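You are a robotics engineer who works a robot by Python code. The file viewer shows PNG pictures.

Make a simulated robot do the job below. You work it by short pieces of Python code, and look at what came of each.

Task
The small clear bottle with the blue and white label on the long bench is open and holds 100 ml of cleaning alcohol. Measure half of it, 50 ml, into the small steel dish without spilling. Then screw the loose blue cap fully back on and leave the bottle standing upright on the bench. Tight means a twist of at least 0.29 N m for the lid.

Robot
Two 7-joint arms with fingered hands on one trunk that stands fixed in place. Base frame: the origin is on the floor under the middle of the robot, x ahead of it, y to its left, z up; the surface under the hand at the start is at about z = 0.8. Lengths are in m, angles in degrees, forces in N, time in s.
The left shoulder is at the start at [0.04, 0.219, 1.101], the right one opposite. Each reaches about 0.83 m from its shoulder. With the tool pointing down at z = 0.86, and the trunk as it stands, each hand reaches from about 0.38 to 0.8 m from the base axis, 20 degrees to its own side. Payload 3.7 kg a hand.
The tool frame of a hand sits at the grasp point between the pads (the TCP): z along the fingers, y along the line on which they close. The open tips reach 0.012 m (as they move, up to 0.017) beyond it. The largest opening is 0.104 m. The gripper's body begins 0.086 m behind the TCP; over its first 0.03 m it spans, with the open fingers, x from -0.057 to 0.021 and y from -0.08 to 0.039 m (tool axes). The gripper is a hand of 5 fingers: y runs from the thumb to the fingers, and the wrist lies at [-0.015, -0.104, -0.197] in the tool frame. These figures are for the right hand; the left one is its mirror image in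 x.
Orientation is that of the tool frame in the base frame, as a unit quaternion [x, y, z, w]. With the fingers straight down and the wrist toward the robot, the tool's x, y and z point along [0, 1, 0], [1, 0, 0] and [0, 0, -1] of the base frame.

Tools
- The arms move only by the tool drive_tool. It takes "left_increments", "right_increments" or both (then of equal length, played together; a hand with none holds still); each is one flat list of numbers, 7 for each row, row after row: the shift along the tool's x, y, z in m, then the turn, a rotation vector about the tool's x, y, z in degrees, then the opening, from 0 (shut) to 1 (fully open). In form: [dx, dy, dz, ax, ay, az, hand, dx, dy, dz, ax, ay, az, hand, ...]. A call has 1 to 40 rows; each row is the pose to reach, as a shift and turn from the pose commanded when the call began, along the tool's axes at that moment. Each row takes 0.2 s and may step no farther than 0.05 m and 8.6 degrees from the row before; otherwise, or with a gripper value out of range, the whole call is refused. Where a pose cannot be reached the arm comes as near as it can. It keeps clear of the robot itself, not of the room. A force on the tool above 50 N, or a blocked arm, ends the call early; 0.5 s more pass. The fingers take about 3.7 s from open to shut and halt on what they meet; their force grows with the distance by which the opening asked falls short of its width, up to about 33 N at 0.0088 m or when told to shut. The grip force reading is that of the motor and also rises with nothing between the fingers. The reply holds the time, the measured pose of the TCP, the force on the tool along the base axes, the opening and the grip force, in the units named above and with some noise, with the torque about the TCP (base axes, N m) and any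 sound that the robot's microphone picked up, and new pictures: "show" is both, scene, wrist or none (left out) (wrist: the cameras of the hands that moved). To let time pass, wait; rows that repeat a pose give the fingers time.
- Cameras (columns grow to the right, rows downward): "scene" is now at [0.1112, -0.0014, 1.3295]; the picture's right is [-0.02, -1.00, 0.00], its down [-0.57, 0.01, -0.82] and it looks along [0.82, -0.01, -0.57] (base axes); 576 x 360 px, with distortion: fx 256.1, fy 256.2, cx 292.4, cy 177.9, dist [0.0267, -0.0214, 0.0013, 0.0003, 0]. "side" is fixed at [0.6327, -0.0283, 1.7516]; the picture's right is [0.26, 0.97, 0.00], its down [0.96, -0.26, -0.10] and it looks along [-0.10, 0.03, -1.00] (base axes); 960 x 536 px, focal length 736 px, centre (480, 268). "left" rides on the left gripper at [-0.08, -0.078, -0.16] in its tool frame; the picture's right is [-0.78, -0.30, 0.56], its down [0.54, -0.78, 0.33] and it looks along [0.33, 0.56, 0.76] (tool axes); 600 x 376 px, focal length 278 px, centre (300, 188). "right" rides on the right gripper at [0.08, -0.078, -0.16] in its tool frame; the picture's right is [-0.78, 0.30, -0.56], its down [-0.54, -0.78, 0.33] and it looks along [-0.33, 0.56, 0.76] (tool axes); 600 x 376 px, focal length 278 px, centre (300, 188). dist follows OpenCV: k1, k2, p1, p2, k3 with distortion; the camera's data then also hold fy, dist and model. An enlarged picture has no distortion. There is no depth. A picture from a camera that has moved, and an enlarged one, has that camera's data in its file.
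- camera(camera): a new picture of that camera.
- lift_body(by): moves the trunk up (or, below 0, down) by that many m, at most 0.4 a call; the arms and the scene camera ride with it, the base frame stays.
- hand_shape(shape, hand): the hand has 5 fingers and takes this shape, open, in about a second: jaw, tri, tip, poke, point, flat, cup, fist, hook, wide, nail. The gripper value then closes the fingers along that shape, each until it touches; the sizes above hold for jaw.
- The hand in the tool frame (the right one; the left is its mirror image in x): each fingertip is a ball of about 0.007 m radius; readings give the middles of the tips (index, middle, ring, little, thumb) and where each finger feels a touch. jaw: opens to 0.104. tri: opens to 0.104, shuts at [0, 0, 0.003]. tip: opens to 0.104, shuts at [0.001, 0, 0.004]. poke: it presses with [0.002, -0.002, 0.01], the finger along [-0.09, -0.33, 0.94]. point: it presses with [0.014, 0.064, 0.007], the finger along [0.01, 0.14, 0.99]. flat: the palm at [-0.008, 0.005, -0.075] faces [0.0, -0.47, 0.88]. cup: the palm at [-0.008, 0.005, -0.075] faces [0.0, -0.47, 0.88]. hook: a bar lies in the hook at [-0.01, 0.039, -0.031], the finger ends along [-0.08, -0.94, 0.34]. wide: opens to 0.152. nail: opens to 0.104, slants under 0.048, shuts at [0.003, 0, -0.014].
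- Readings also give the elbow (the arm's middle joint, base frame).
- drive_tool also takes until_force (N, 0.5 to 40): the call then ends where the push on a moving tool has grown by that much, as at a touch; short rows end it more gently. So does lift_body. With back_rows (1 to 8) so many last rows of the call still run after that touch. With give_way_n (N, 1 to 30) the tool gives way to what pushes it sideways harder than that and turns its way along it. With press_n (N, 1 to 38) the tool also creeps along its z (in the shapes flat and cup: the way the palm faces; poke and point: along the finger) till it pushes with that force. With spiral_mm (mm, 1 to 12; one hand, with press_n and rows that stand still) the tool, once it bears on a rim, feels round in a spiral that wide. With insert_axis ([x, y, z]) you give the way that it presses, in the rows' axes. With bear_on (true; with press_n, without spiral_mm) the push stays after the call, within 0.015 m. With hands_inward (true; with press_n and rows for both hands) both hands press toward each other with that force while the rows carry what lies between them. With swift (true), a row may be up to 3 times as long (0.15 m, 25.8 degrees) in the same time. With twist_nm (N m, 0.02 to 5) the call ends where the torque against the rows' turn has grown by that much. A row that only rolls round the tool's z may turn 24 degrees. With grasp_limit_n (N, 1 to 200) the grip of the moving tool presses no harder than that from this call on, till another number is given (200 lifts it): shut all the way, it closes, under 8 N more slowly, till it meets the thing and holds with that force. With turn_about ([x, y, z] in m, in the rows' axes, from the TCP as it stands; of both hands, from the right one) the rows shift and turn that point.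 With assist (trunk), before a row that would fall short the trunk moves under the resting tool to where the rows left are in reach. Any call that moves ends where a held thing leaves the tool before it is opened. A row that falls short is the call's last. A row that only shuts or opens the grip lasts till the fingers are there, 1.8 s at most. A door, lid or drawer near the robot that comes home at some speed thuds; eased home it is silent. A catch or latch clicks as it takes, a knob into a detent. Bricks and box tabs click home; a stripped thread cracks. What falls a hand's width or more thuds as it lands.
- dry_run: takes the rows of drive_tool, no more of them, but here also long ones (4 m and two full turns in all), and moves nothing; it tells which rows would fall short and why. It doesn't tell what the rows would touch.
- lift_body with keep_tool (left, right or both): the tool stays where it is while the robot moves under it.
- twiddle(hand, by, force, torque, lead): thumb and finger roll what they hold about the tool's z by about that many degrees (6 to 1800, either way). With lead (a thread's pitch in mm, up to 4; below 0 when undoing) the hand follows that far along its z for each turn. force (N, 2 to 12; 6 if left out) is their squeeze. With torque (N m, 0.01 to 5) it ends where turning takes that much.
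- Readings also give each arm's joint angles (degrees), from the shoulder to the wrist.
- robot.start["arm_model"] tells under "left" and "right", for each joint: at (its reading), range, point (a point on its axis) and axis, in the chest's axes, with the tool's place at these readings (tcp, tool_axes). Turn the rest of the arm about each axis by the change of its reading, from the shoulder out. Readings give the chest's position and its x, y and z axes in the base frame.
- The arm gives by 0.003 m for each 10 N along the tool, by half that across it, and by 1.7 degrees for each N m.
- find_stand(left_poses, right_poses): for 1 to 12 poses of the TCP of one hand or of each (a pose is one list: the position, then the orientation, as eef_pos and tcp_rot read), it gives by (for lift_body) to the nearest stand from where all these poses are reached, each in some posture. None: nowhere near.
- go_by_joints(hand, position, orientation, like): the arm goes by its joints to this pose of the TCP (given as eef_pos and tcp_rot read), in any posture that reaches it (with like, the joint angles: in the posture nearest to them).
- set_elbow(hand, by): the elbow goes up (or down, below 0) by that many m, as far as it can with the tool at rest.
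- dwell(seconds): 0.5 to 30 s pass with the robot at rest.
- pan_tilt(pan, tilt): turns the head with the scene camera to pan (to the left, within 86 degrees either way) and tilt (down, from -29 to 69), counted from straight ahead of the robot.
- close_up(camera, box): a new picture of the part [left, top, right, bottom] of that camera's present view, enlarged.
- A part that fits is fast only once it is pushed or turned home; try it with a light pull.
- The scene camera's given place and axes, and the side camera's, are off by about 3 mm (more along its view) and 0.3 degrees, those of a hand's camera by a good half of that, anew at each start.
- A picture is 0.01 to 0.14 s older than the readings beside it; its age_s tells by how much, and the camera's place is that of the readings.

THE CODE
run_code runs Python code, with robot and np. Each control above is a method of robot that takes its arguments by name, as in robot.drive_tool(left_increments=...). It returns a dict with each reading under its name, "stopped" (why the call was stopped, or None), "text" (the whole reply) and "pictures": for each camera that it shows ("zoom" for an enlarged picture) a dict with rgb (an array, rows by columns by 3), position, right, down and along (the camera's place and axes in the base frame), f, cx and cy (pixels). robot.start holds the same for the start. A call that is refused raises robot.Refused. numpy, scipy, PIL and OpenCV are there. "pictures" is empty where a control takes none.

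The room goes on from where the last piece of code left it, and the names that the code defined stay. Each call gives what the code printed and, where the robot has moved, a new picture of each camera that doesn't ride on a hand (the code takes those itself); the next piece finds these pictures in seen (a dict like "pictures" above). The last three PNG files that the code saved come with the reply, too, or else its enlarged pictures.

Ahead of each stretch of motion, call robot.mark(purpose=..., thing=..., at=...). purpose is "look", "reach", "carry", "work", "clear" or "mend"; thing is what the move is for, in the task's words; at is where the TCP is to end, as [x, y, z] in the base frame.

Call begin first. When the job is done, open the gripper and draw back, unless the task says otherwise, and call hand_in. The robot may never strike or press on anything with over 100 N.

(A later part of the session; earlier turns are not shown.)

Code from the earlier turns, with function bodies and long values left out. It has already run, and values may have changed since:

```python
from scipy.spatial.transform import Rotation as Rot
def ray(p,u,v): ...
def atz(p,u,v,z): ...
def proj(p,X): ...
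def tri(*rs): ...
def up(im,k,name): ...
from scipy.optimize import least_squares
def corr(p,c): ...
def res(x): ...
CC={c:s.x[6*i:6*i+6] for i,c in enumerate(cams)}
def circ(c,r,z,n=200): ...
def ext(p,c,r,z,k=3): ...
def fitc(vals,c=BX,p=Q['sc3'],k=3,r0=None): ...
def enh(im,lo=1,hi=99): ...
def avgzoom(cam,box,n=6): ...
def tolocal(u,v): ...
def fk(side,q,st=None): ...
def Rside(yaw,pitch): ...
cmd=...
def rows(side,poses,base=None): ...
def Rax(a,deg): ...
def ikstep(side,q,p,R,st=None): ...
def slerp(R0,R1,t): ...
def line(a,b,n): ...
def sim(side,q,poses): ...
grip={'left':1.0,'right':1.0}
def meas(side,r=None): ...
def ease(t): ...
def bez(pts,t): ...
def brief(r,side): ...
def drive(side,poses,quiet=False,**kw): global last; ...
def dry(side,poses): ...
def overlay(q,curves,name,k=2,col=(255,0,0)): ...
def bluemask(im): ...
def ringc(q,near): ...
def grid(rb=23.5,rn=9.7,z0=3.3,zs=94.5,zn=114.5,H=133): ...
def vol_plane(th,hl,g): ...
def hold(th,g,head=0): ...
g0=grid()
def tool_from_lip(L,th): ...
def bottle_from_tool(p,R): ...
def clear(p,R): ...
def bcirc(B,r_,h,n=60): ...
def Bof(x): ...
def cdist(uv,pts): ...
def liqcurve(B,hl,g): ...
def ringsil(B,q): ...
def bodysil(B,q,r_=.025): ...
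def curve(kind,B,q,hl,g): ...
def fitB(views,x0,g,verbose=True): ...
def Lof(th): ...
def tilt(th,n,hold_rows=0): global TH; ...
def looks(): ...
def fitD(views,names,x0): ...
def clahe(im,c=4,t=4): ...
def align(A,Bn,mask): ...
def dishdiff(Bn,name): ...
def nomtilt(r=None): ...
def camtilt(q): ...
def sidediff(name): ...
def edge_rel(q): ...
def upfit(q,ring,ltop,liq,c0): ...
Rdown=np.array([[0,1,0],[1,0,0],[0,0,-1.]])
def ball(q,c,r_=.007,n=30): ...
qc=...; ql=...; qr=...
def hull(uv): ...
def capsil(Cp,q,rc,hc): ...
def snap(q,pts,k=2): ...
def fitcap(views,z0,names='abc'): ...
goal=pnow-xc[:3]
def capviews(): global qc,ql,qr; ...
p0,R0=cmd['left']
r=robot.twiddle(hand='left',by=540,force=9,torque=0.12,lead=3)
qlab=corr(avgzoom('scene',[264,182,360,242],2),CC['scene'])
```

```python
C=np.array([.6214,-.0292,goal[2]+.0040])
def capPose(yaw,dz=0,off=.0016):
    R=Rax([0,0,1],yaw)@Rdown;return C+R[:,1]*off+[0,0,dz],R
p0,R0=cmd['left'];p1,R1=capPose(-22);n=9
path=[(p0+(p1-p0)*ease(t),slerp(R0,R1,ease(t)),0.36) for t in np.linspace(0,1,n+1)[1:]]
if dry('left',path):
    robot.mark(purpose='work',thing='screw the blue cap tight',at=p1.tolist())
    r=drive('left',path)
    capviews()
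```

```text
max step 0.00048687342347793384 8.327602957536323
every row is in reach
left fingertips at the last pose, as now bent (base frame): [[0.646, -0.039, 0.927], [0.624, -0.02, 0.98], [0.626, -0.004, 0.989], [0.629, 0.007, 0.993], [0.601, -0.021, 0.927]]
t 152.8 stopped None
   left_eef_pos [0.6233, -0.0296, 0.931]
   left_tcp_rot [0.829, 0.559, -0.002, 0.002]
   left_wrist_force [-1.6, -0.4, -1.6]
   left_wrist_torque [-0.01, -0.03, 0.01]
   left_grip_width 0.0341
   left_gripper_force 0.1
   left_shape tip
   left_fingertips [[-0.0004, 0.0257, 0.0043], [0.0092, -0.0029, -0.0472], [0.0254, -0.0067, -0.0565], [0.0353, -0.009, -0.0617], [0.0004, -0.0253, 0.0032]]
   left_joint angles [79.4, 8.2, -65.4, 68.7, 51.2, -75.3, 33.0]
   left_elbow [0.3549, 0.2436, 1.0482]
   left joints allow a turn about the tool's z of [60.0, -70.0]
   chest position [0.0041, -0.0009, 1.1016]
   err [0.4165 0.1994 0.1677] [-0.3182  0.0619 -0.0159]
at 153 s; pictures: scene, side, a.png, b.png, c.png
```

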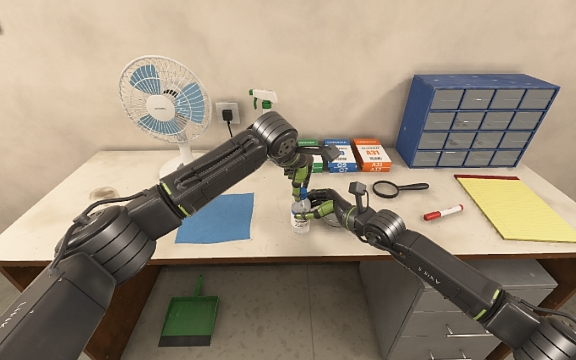

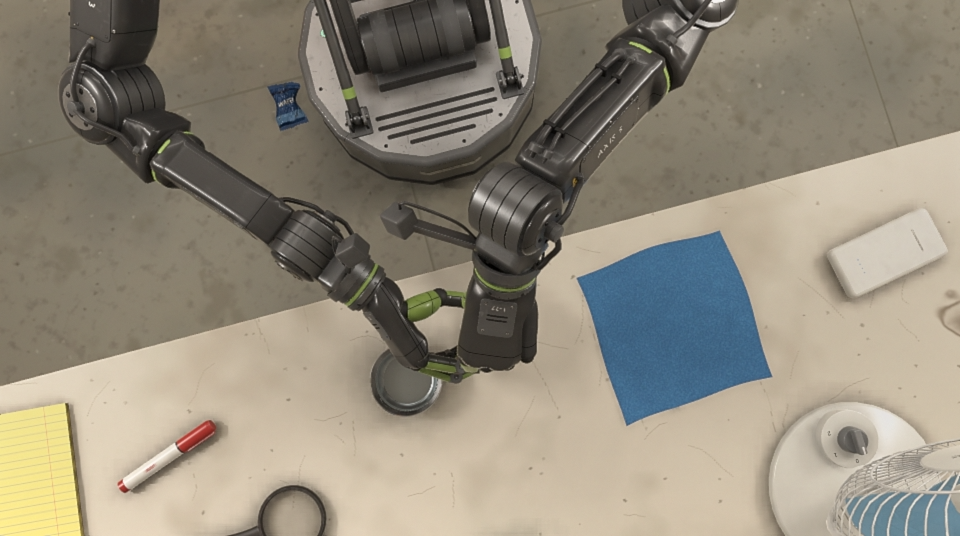

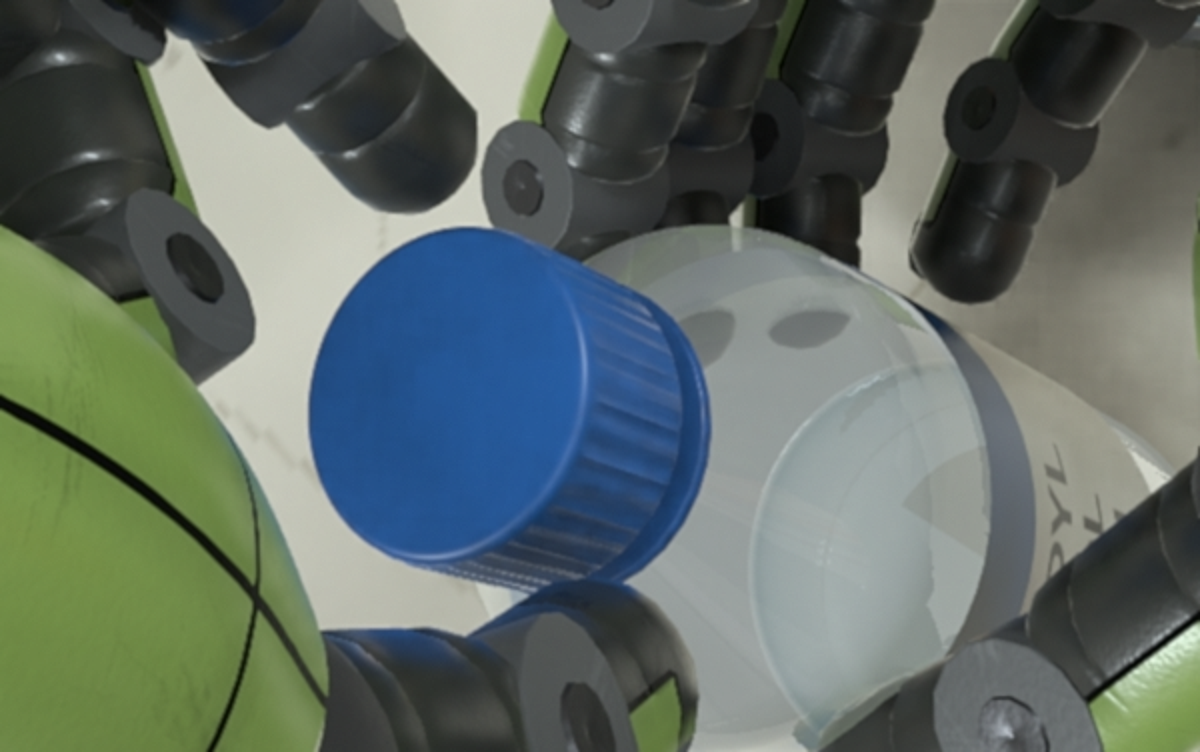

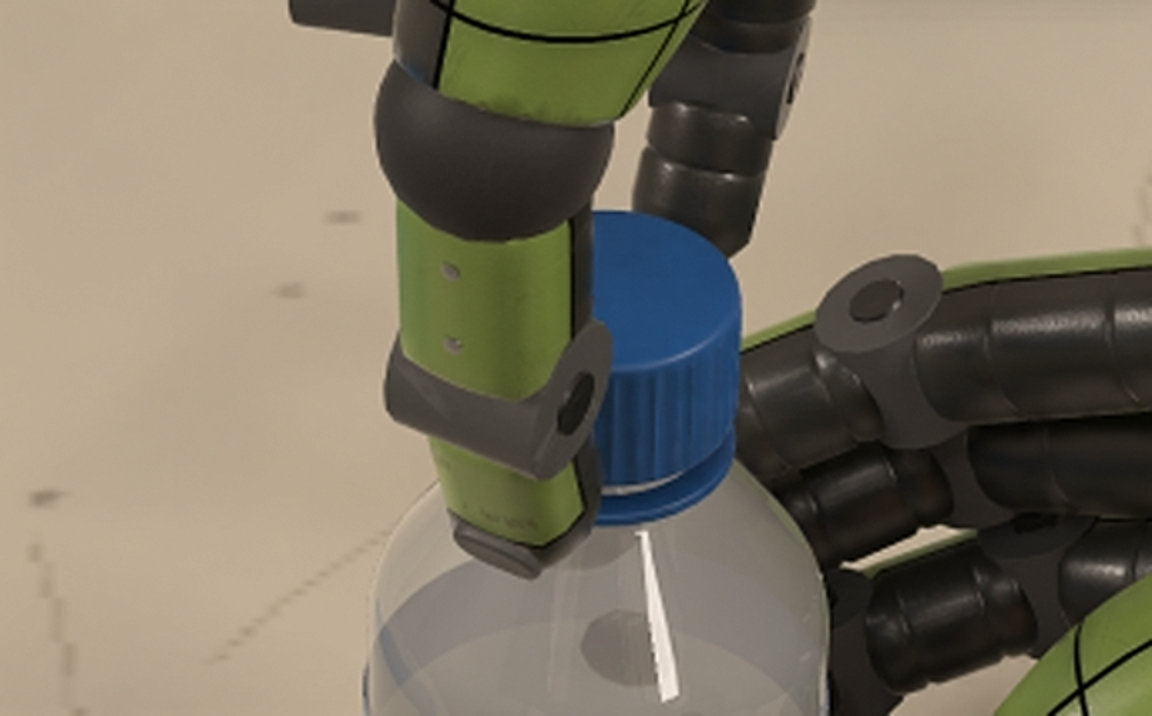

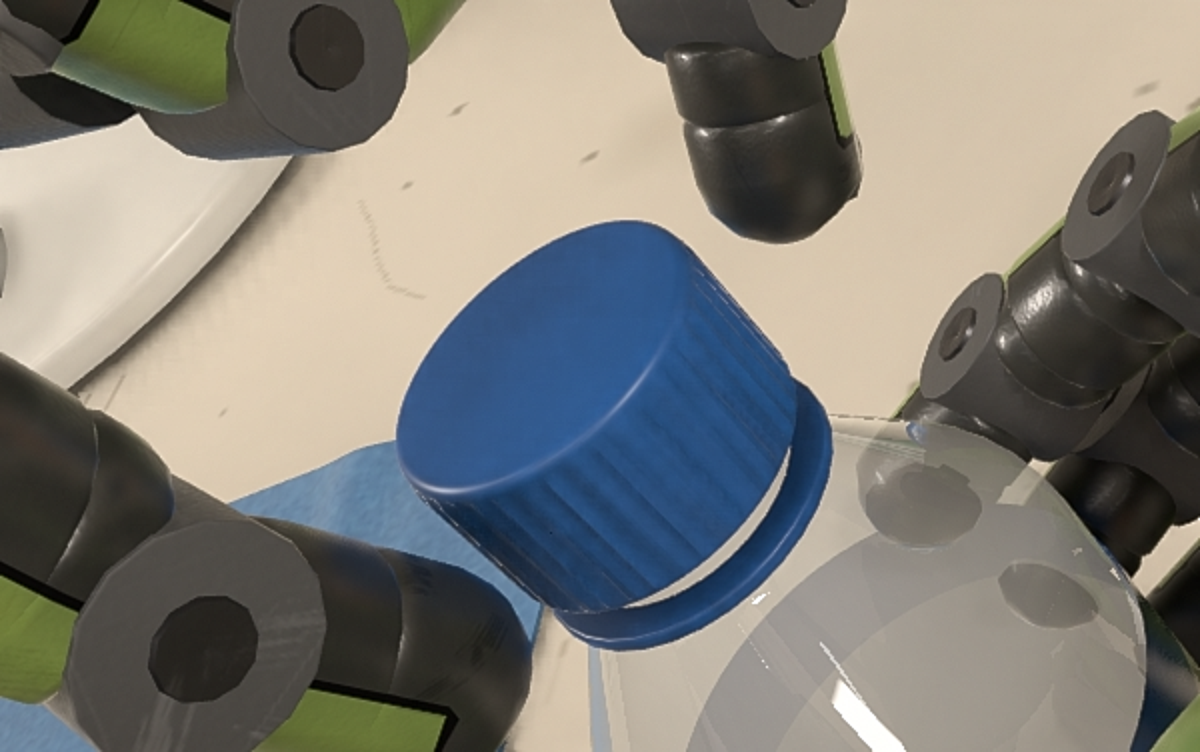

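```python
p0,R0=cmd['left'];p1=p0+R0@np.array([.0007,-.0006,0])
r=drive('left',[(p1,R0,0.31),(p1,R0,0.0)],grasp_limit_n=200)
print('right',r['right_wrist_force'],r['right_wrist_torque'])
tc=r.get('left_touch')
if tc and tc[0] and tc[4] and np.linalg.norm(r['left_wrist_force'])<6 and r['left_gripper_force']>20:
    off=(np.array(tc[0])+np.array(tc[4]))/2;off[2]=0;print('cap centre in tool',off)
    def turn(deg,n,**kw):
        p0,R0=cmd['left'];c=p0+R0@off;path=[]
        for a in np.linspace(0,deg,n+1)[1:]:
            R=R0@Rax([0,0,1],a);path.append((c-R@off+R0[:,2]*.003*a/360,R))
        r=drive('left',path,**kw);R=meas('left')[1]
        print('yaw',np.degrees(np.arctan2(R[1,1],R[0,1])),'right',r['right_wrist_force'],r['right_wrist_torque']);return r
    r=turn(45,30,twist_nm=0.42)
capviews()
```

```text
t 154.1 stopped None
   left_eef_pos [0.6223, -0.0289, 0.9315]
   left_tcp_rot [0.83, 0.558, -0.002, 0.002]
   left_wrist_force [-0.3, 0.1, 0.1]
   left_wrist_torque [0.0, 0.01, -0.01]
   left_grip_width 0.021
   left_gripper_force 33.9
   left_shape tip
   left_fingertips [[-0.0001, 0.0158, 0.0031], [0.0089, -0.0031, -0.0527], [0.0251, -0.0074, -0.0611], [0.036, -0.0069, -0.0663], [-0.0001, -0.0192, 0.0024]]
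   left_touch [[-0.0004, 0.0133, 0.003], None, None, None, [-0.0002, -0.0149, 0.0019]]
   left_joint angles [79.3, 8.3, -65.3, 68.8, 51.3, -75.3, 32.7]
   left_elbow [0.3551, 0.2451, 1.0515]
   left joints allow a turn about the tool's z of [60.0, -70.0]
   chest position [0.0041, -0.0008, 1.1016]
   err [-0.2894  0.0256  0.6677] [-0.3181  0.0618 -0.175 ]
right [0.8, -0.2, -0.2] [-0.02, -0.01, -0.01]
cap centre in tool [-0.0003 -0.0008  0.    ]
t 160.7 stopped stopped in row 18 (left hand): the held thing left the tool; the commanded pose is now the measured one
   left_eef_pos [0.6288, -0.0307, 0.9324]
   left_tcp_rot [0.934, 0.356, 0.003, 0.001]
   left_wrist_force [5.8, -1.8, 0.9]
   left_wrist_torque [0.0, 0.06, -0.01]
   left_grip_width 0.0123
   left_gripper_force 32.9
   left_shape tip
   left_fingertips [[-0.0051, -0.0124, -0.007], [0.0094, -0.0011, -0.0575], [0.0261, -0.004, -0.0653], [0.0374, -0.0046, -0.0706], [0.0046, 0.0114, -0.0081]]
   left_touch [[-0.0049, -0.0126, -0.0075], None, None, None, None]
   left_joint angles [79.0, 7.7, -60.5, 59.4, 67.2, -70.1, -3.4]
   left_elbow [0.3534, 0.2441, 1.0493]
   left joints allow a turn about the tool's z of [30.0, -100.0]
   chest position [0.0039, -0.0013, 1.1018]
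   stopped in row 18 (left hand) the held thing left the tool; the commanded pose is now the measured one
   err [ 6.476  -1.1768  1.9427] [-0.044  -0.3615 18.7293]
yaw -48.271239786176295 right [-5.8, 1.5, 1.6] [-0.12, -0.42, 0.01]
at 161 s; pictures: scene, side, a.png, b.png, c.png
```

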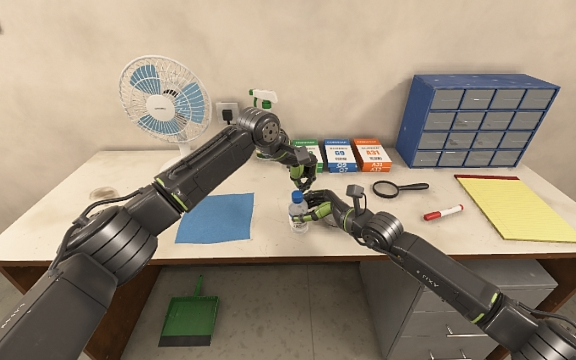

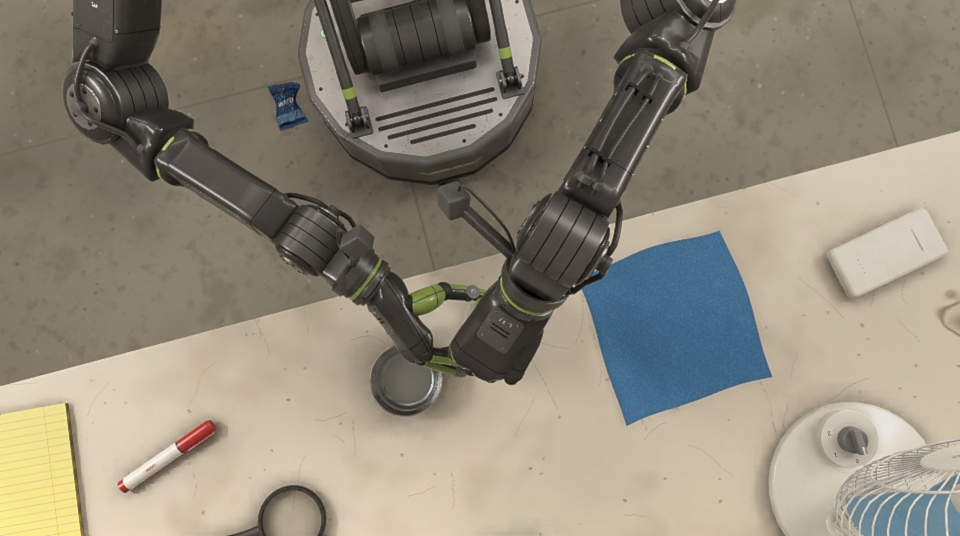

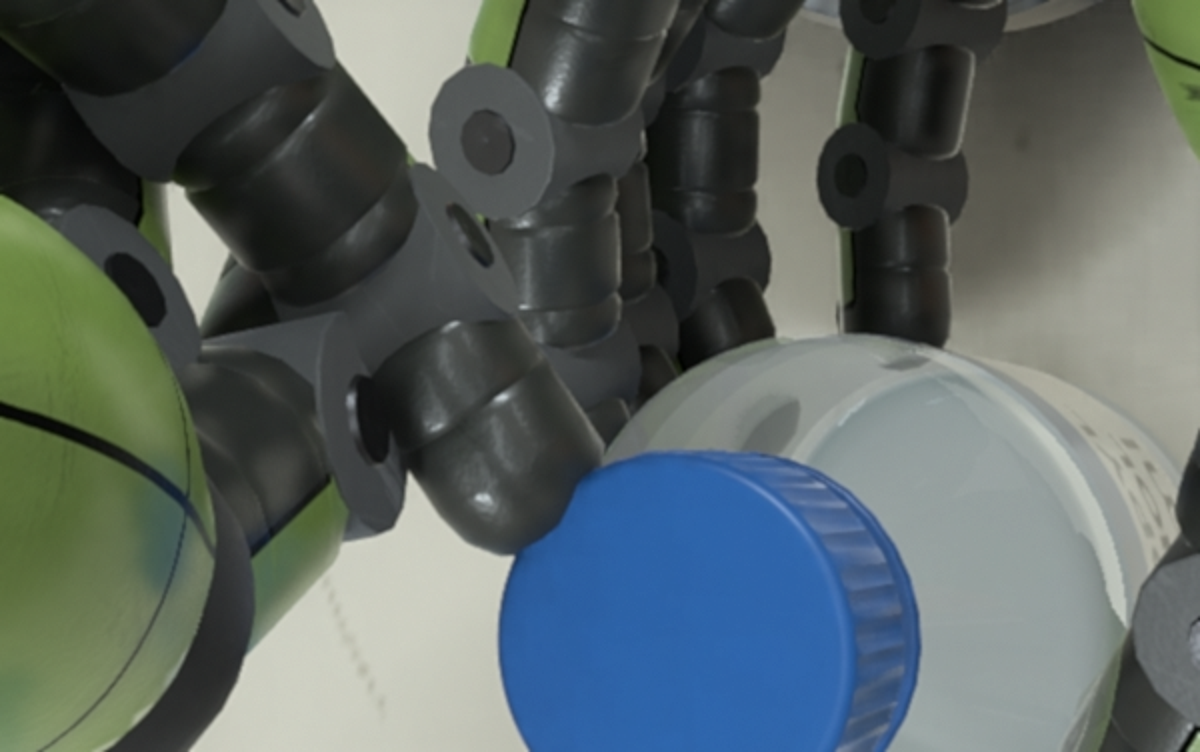

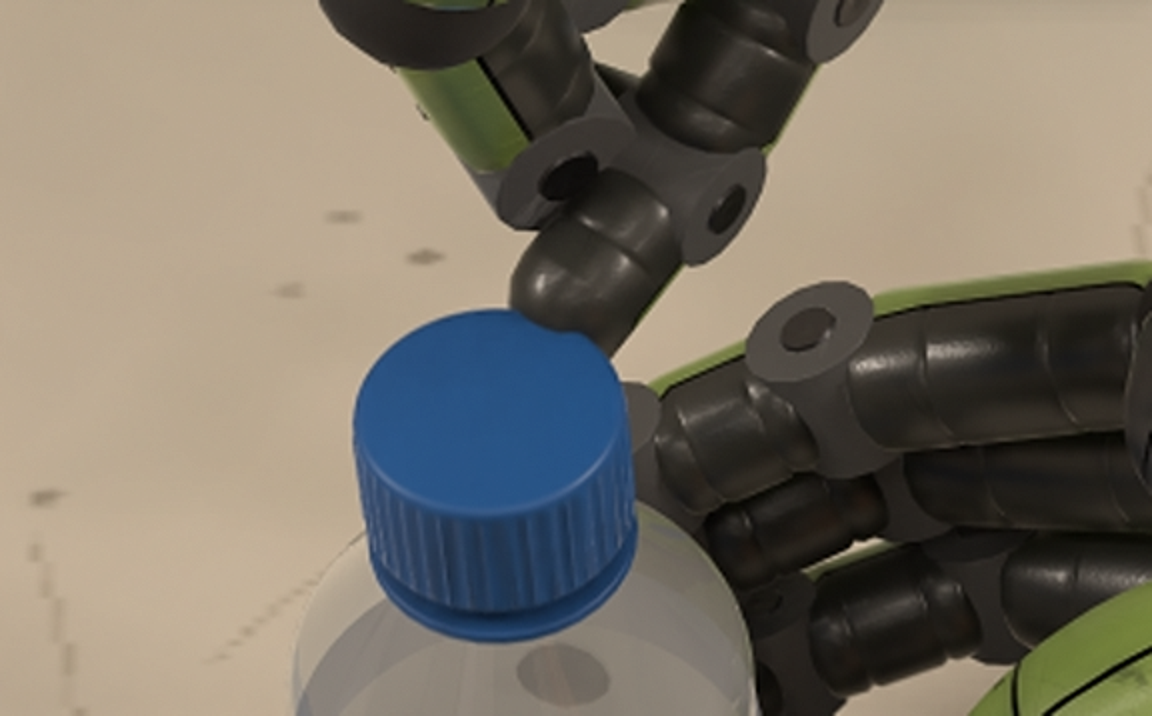

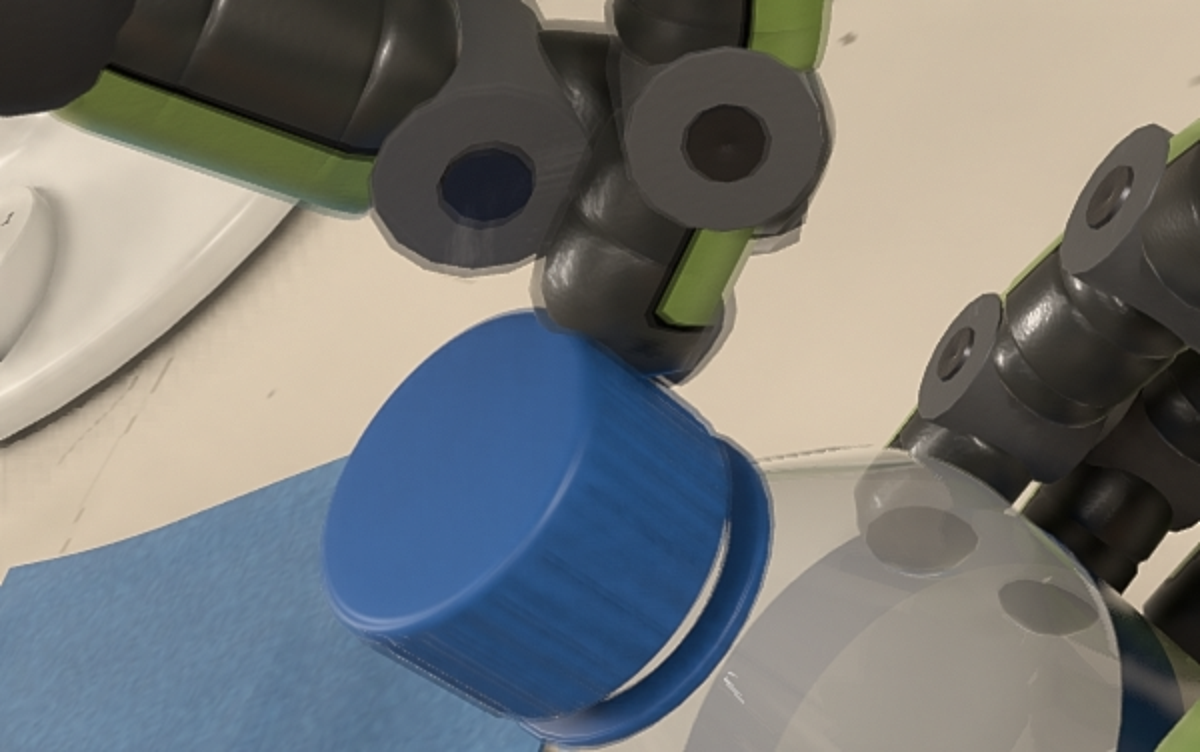

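```python
p0,R0=cmd['left'];p1=p0+[.004,-.001,.030]
robot.mark(purpose='mend',thing='the blue cap and the bottle',at=p1.tolist())
path=[(bez([p0,p0+[.012,-.004,.008],p1],ease(t)),R0,0.0 if t<.7 else 0.5) for t in np.linspace(0,1,9)[1:]]+[(p1,R0,0.5)]
r=drive('left',path);print(r['text'])
capviews();qlab=corr(avgzoom('scene',[264,178,360,242],2),CC['scene']);up(qlab['rgb'],3,'b.png')
```

```text
t 163.4 stopped None
   left_eef_pos [0.6303, -0.0329, 0.9628]
   left_tcp_rot [0.934, 0.358, 0.002, 0.001]
   left_wrist_force [1.1, 0.0, 0.4]
   left_wrist_torque [0.0, -0.02, -0.02]
   left_grip_width 0.052
   left_gripper_force 0.1
   left_shape tip
   left_fingertips [[0.0006, 0.0324, 0.004], [0.009, -0.0042, -0.0483], [0.0253, -0.0075, -0.0561], [0.0368, -0.0073, -0.0627], [0.0001, -0.034, 0.003]]
   left_joint angles [82.2, 6.4, -59.1, 57.2, 68.3, -72.8, -3.8]
   left_elbow [0.3574, 0.2388, 1.0653]
   left joints allow a turn about the tool's z of [30.0, -100.0]
   chest position [0.0039, -0.001, 1.1018]
   err [-2.5 -1.2  0.4] [-0.0415  0.1073  0.214 ]
time: 163.4
left_eef_pos: [0.6303, -0.0329, 0.9628]
left_tcp_rot: [0.934, 0.358, 0.002, 0.001]
left_wrist_force: [1.1, 0.0, 0.4]
left_wrist_torque: [0.0, -0.02, -0.02]
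left_grip_width: 0.052
left_gripper_force: 0.1
left_shape: tip
left_fingertips: [[0.0006, 0.0324, 0.004], [0.009, -0.0042, -0.0483], [0.0253, -0.0075, -0.0561], [0.0368, -0.0073, -0.0627], [0.0001, -0.034, 0.003]]
left_joint angles: [82.2, 6.4, -59.1, 57.2, 68.3, -72.8, -3.8]
left_elbow: [0.3574, 0.2388, 1.0653]
right_eef_pos: [0.621, -0.0242, 0.8804]
right_tcp_rot: [0.642, 0.532, 0.433, -0.343]
right_wrist_force: [-0.8, -0.2, -0.9]
right_wrist_torque: [0.0, 0.0, -0.01]
right_grip_width: 0.0332
right_gripper_force: 19.6
right_shape: jaw
right_fingertips: [[0.0059, 0.0253, 0.0043], [-0.0119, 0.0267, 0.0061], [-0.0289, 0.0254, 0.0001], [-0.0428, 0.0193, -0.0119], [0.0023, -0.0323, 0.0037]]
right_touch: [[0.006, 0.0208, 0.0035], [-0.012, 0.0222, 0.0051], [-0.0276, 0.0203, 0.0019], -, [0.0031, -0.0267, 0.0046]]
right_joint angles: [46.6, 31.6, -53.7, 88.1, -134.3, 24.5, -97.2]
right_elbow: [0.2485, -0.3695, 0.9182]
left joints allow a turn about the tool's z of: [30.0, -100.0]
trunk travel left (down, up): [-0.339, 0.132]
chest position: [0.0039, -0.001, 1.1018]
chest axes: [[1.0, 0.0, -0.003], [0.0, 1.0, 0.0008], [0.003, -0.0008, 1.0]]
head pan, tilt: [-1.0, 34.8]
at 163 s; pictures: scene, side, a.png, c.png, b.png
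```

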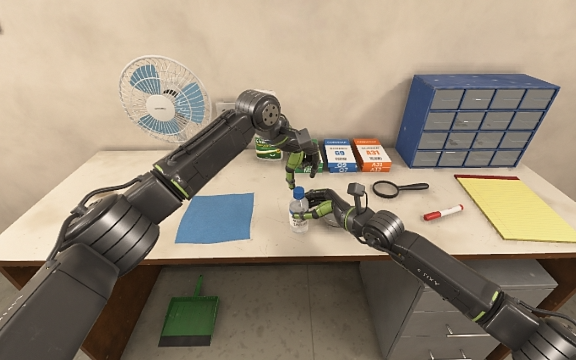

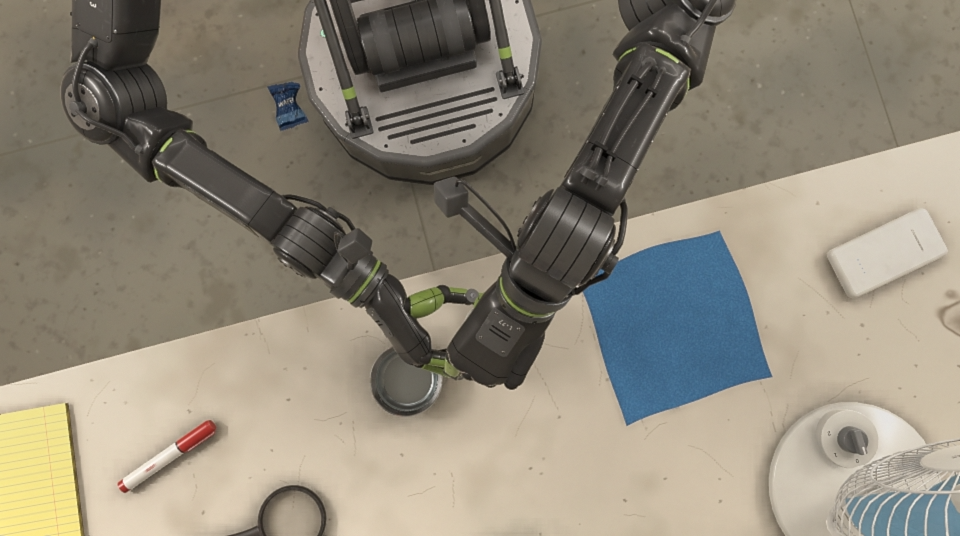

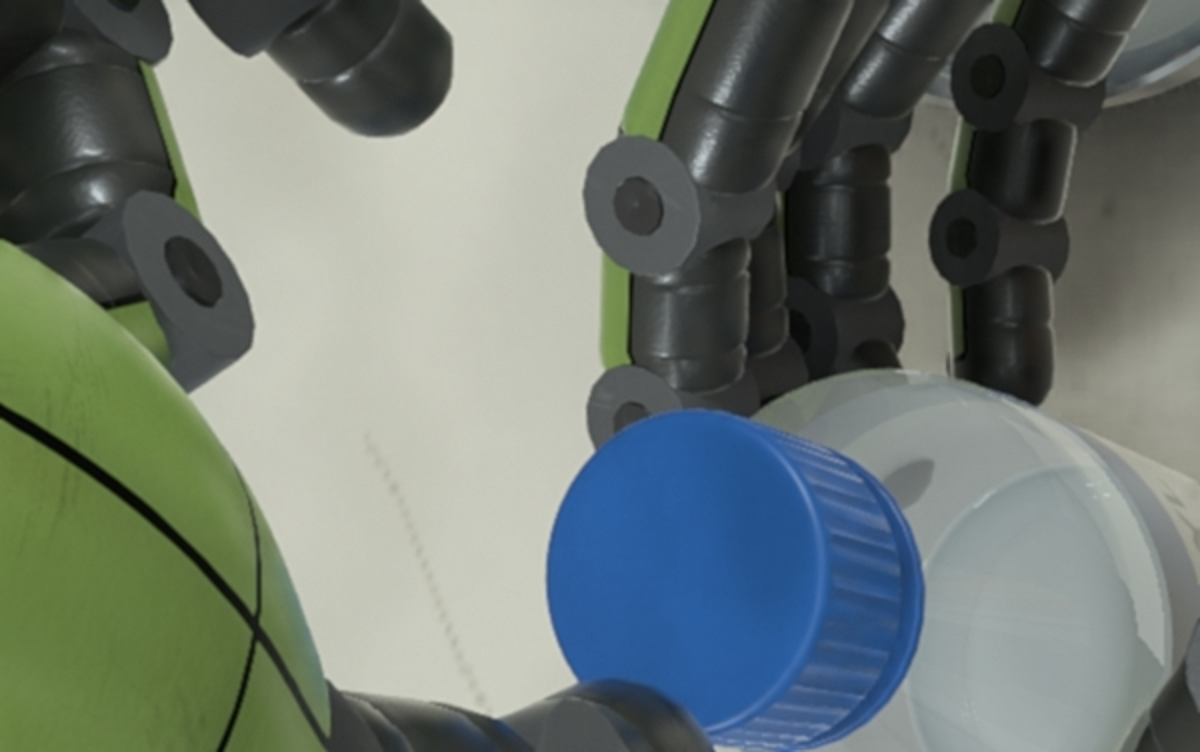

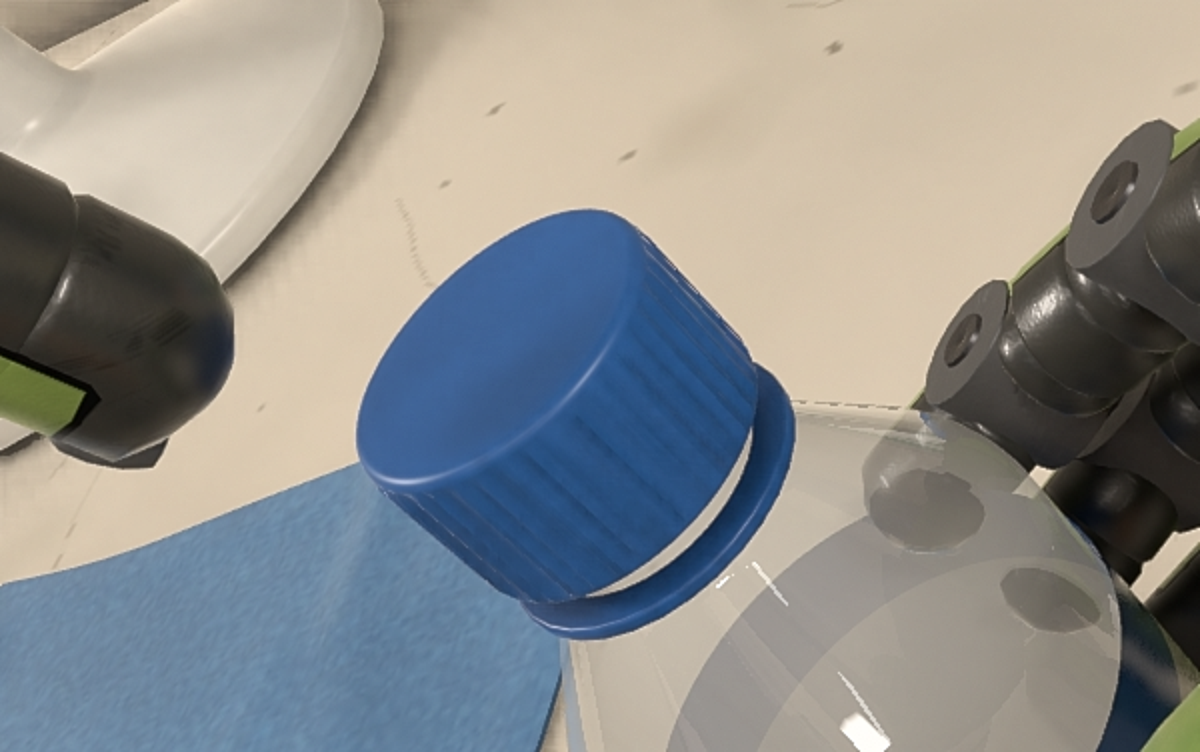

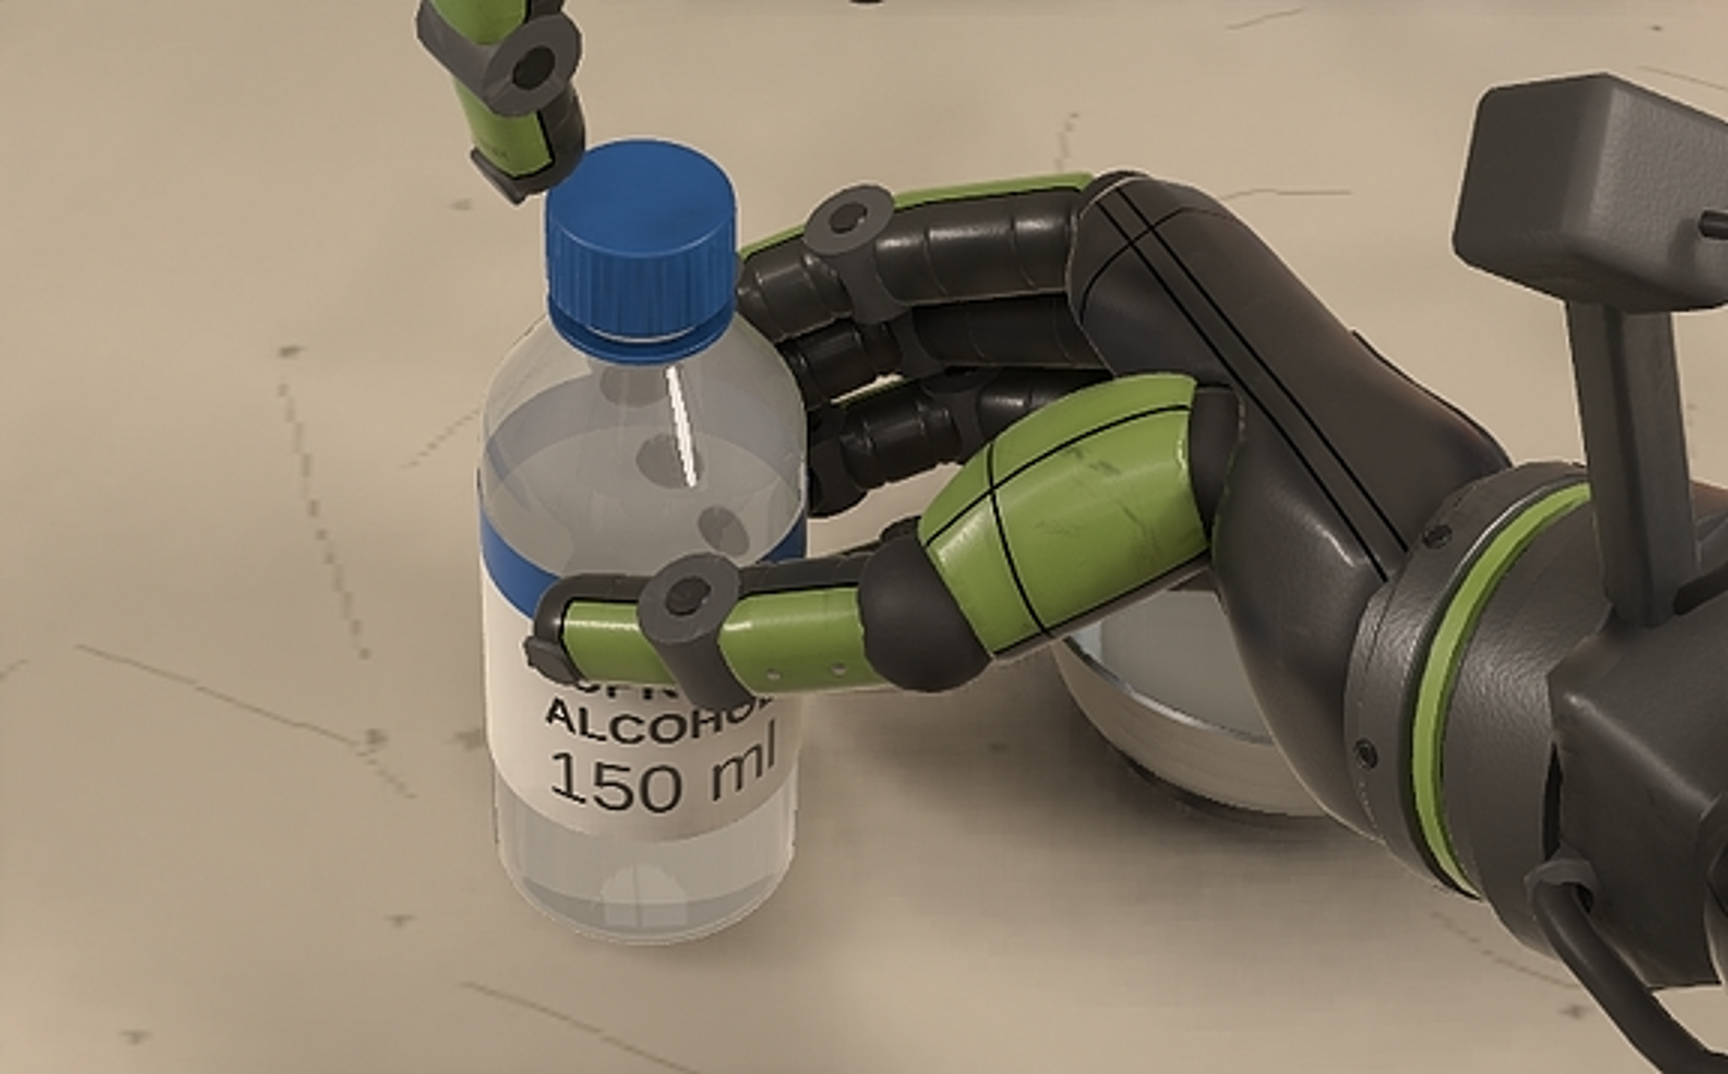

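```python
def fitU(views,x0):
    def mk(x):
        Rb=Rot.from_rotvec([x[3]*17.45,x[4]*17.45,0]).as_matrix();return np.array(x[:3])-Rb[:,2]*.1163,Rb
    def f(x,det=False):
        B=mk(x);out=[]
        for i,(q,k,o) in enumerate(views):
            q=dict(q);sh=x[6+3*i:9+3*i];q['position']=q['position']+sh;out+=list(sh/.002);mm=np.linalg.norm(q['position']-x[:3])/q['f']*1e3
            for kind,pts in o.items():
                cu=capsil((B[0]+B[1][:,2]*(.1163+x[5]),B[1]),q,.01405,.0155) if kind=='cap' else curve(kind,B,q,0,g0)
                e=cdist(cu,np.array(pts)/k)*mm;out+=list(e/.2)
                if det:print(i,kind,e.round(1))
        return np.array(out)
    xx=np.array(list(x0)+[0]*3*len(views),float);s=least_squares(lambda u:f(xx+(u-1)*1e-3),np.ones(len(xx)),diff_step=2e-2);x=xx+(s.x-1)*1e-3;f(x,True)
    print('ring',x[:3],'tilt',x[3:5]*1e3,'cap',x[5]*1e3,'base',mk(x)[0],'shifts',x[6:]*1e3);return x,mk(x)
qL=avgzoom('left',[305,230,425,320],2);up(qL['rgb'],2,'a.png')
qR=avgzoom('right',[225,160,345,285],2);up(qR['rgb'],2,'b.png')
```

```text
at 163 s; pictures: a.png, b.png
```

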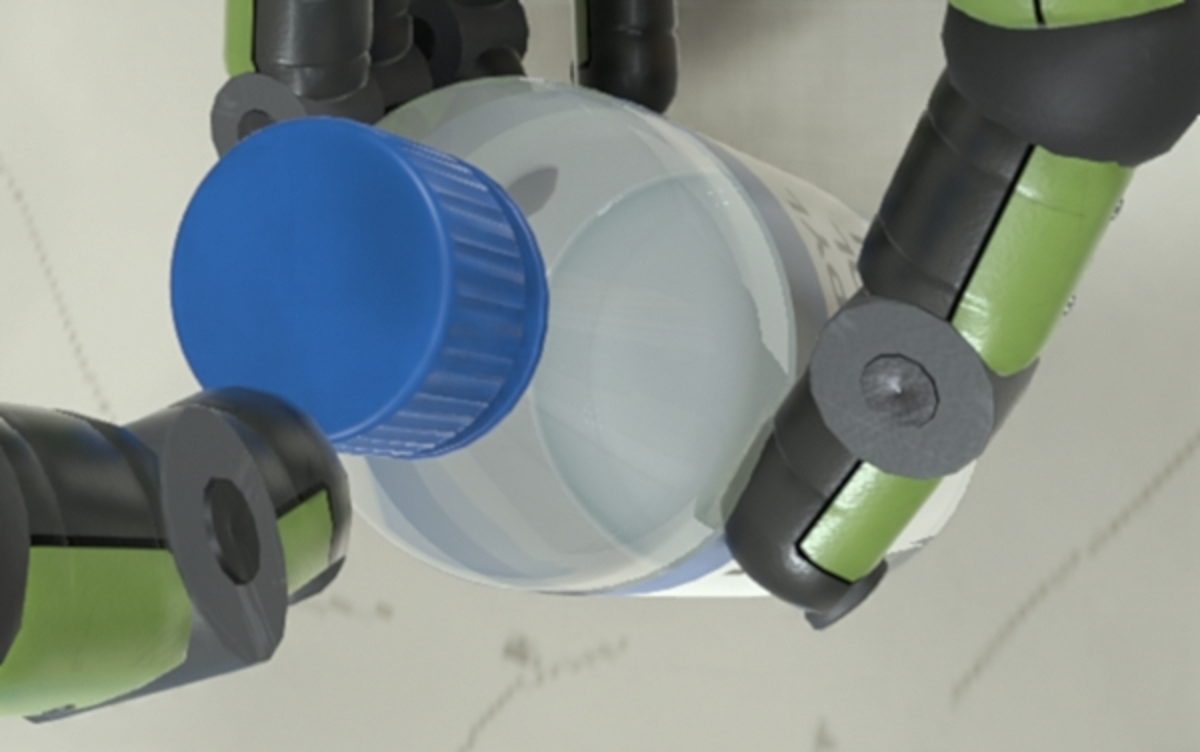

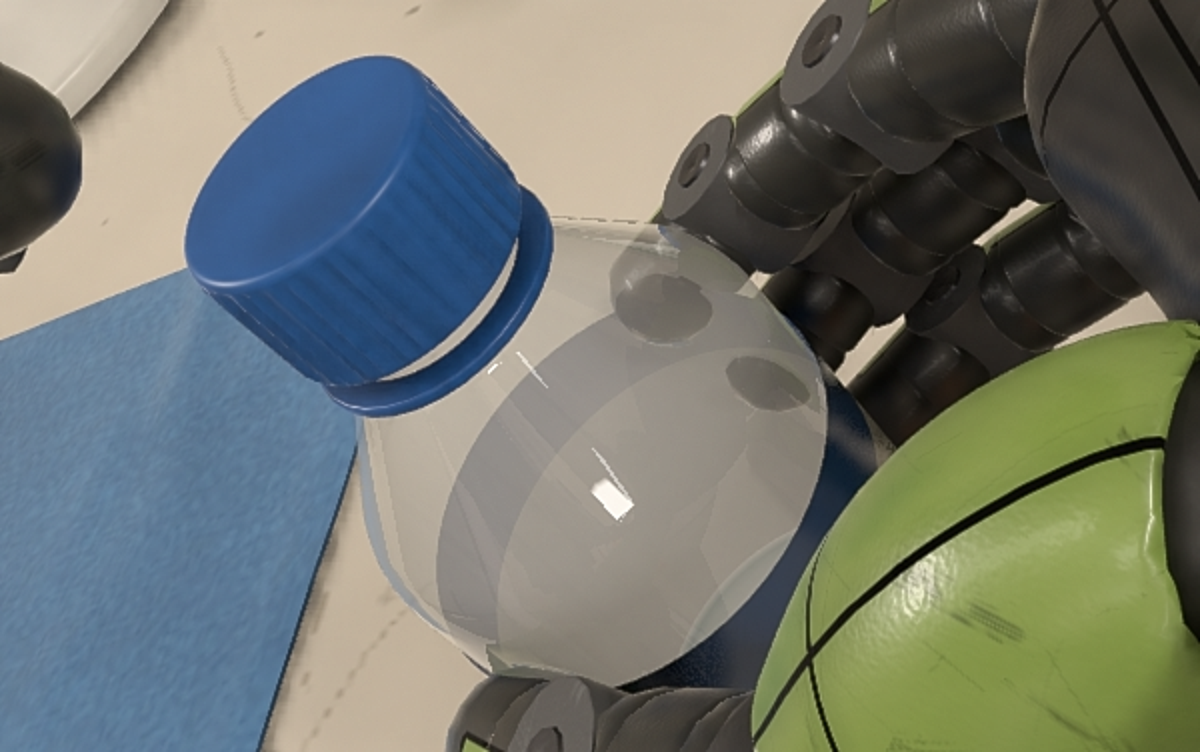

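```python
vu=[(qlab,3,{'cap':snap(qlab,[(640,138),(700,152),(733,190),(736,260),(590,150),(546,210),(547,280)],3),'ring':snap(qlab,[(552,322),(585,354),(643,367),(700,352),(733,318)],3),
'lsil':[(478,520),(486,700),(806,540),(800,720)],'lbot':[(510,790),(570,830),(645,843),(720,829),(780,788)],'body':[(495,830),(797,830)]}),
(qL,2,{'cap':snap(qL,[(320,116),(250,137),(195,195),(171,280),(185,355),(400,137),(460,160),(360,455)]),'ring':snap(qL,[(525,220),(548,290),(538,360),(500,422),(450,452)]),
'lsil':[(760,161),(850,208),(660,596),(750,598)],'ltop':[(760,215),(790,290),(796,350),(700,545),(650,578),(470,150),(520,122),(600,113)][:5]}),
(qR,2,{'cap':snap(qR,[(385,55),(315,75),(245,130),(198,195),(185,245),(195,282),(440,90),(500,155),(260,342),(305,374)]),'ring':snap(qR,[(540,202),(554,240),(535,310),(485,370),(430,404),(378,417),(340,405)]),
'ltop':[(820,365),(828,420),(818,485),(790,545),(740,610),(680,660),(625,686),(600,320),(540,358),(480,425),(445,500),(436,570)]})]
xu,Bu=fitU(vu,[.617,-.024,.918,0,0,.0047])
```

```text
0 cap [-0.   0.   0.4  0.1 -0.1  0.1  0.2]
0 ring [0.3 0.1 0.  0.1 0.3]
0 lsil [-0.1  0.2  0.1  0.3]
0 lbot [0.1 0.1 0.1 0.1 0.1]
0 body [ 0.3 -0.3]
1 cap [-0.  -0.2  0.  -0.  -0.1 -0.1 -0.3 -0.2]
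1 ring [ 0.1 -0.1 -0.1 -0.2 -0.1]
1 lsil [ 0.1  0.6  0.  -0.1]
1 ltop [-0.   0.1  0.1 -0.5 -0.2]
2 cap [ 0.2 -0.1 -0.1 -0.1  0.1  0.1  0.1  0.2 -0.1  0.3]
2 ring [0.3 0.2 0.  0.  0.  0.2 0.3]
2 ltop [ 0.1  0.   0.2  0.1  0.1  0.2  0.1 -0.2  0.2  0.3  0.1 -0.2]
ring [ 0.6183 -0.0228  0.921 ] tilt [-0.9377 -0.6258] cap 4.166265637812105 base [ 0.6195 -0.0247  0.8047] shifts [ 1.189  -0.3044  0.8375 -2.3647 -0.0525  0.9602  1.6645  0.6028 -1.3659]
at 163 s; pictures: none, as the robot has not moved
```

```python
cmd['right']=meas('right');p0,R0=cmd['right'];R1=Bu[1].T@R0
robot.mark(purpose='mend',thing='the small clear bottle',at=(p0-[0,0,.004]).tolist())
r=drive('right',[(p0-[0,0,.001*i],slerp(R0,R1,min(1,i/3))) for i in range(1,10)],until_force=3.0)
robot.mark(purpose='mend',thing='the blue cap',at=[.62,-.025,.931])
r=robot.hand_shape(shape='tri',hand='left');last=r;grip['left']=1.0;print(r['text'])
qlab=corr(avgzoom('scene',[264,178,360,242],2),CC['scene']);up(qlab['rgb'],3,'c.png')
qL=avgzoom('left',[305,230,425,320],2);up(qL['rgb'],2,'a.png')
qR=avgzoom('right',[225,160,345,285],2);up(qR['rgb'],2,'b.png')
```

```text
t 165.2 stopped stopped in row 7 (right hand): the force on the tool changed by as much as was asked; the commanded pose now lies on the row's line, as far along as the tool got
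   right_eef_pos [0.6208, -0.0247, 0.8761]
   right_tcp_rot [0.641, 0.526, 0.434, -0.352]
   right_wrist_force [0.1, 0.1, 0.0]
   right_wrist_torque [0.04, 0.0, -0.03]
   right_grip_width 0.0343
   right_gripper_force 20.2
   right_shape jaw
   right_fingertips [[0.0073, 0.0248, 0.0046], [-0.0129, 0.0272, 0.0046], [-0.0274, 0.0264, -0.0003], [-0.0428, 0.0193, -0.0119], [0.0012, -0.032, 0.0033]]
   right_touch [[0.007, 0.0204, 0.0036], [-0.0117, 0.0213, 0.0052], [-0.0271, 0.0216, 0.0028], None, [0.0014, -0.0269, 0.0028]]
   right_joint angles [46.4, 31.6, -54.0, 87.5, -133.0, 23.5, -97.4]
   right_elbow [0.2498, -0.3716, 0.9188]
   right joints allow a turn about the tool's z of [130.0, -90.0]
   chest position [0.0036, -0.001, 1.1018]
   stopped in row 7 (right hand) the force on the tool changed by as much as was asked; the commanded pose now lies on the row's line, as far along as the tool got
   err [-0.2 -0.5  4.7] [0.1226 0.0354 0.0264]
time: 166.1
left_eef_pos: [0.6302, -0.0329, 0.9626]
left_tcp_rot: [0.934, 0.358, 0.002, 0.001]
left_wrist_force: [-0.4, -0.2, 0.1]
left_wrist_torque: [0.01, -0.02, 0.03]
left_grip_width: 0.097
left_gripper_force: 0.0
left_shape: tri
left_fingertips: [[-0.0075, 0.0587, 0.0034], [0.0089, 0.0535, 0.0036], [0.0253, -0.0075, -0.0561], [0.0368, -0.0073, -0.0627], [-0.0007, -0.0589, 0.0019]]
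left_joint angles: [82.2, 6.4, -59.1, 57.1, 68.3, -72.8, -3.8]
left_elbow: [0.3567, 0.2371, 1.0707]
right_eef_pos: [0.6209, -0.025, 0.876]
right_tcp_rot: [0.641, 0.526, 0.434, -0.352]
right_wrist_force: [0.1, 0.4, 1.0]
right_wrist_torque: [0.01, 0.0, 0.01]
right_grip_width: 0.0338
right_gripper_force: 19.9
right_shape: jaw
right_fingertips: [[0.0073, 0.0248, 0.0046], [-0.0129, 0.0272, 0.0046], [-0.0277, 0.0244, 0.0002], [-0.0428, 0.0193, -0.0119], [0.0011, -0.0317, 0.0041]]
right_touch: [[0.0061, 0.0211, 0.0046], [-0.0118, 0.0221, 0.0043], [-0.0271, 0.0216, 0.0028], -, [0.0019, -0.0275, 0.0046]]
right_joint angles: [46.4, 31.6, -54.0, 87.5, -133.0, 23.5, -97.4]
right_elbow: [0.2498, -0.3716, 0.9188]
trunk travel left (down, up): [-0.339, 0.132]
chest position: [0.0037, -0.001, 1.1018]
chest axes: [[1.0, 0.0, -0.0028], [0.0, 1.0, 0.0007], [0.0028, -0.0007, 1.0]]
head pan, tilt: [-1.0, 34.8]
at 166 s; pictures: scene, side, c.png, a.png, b.png
```

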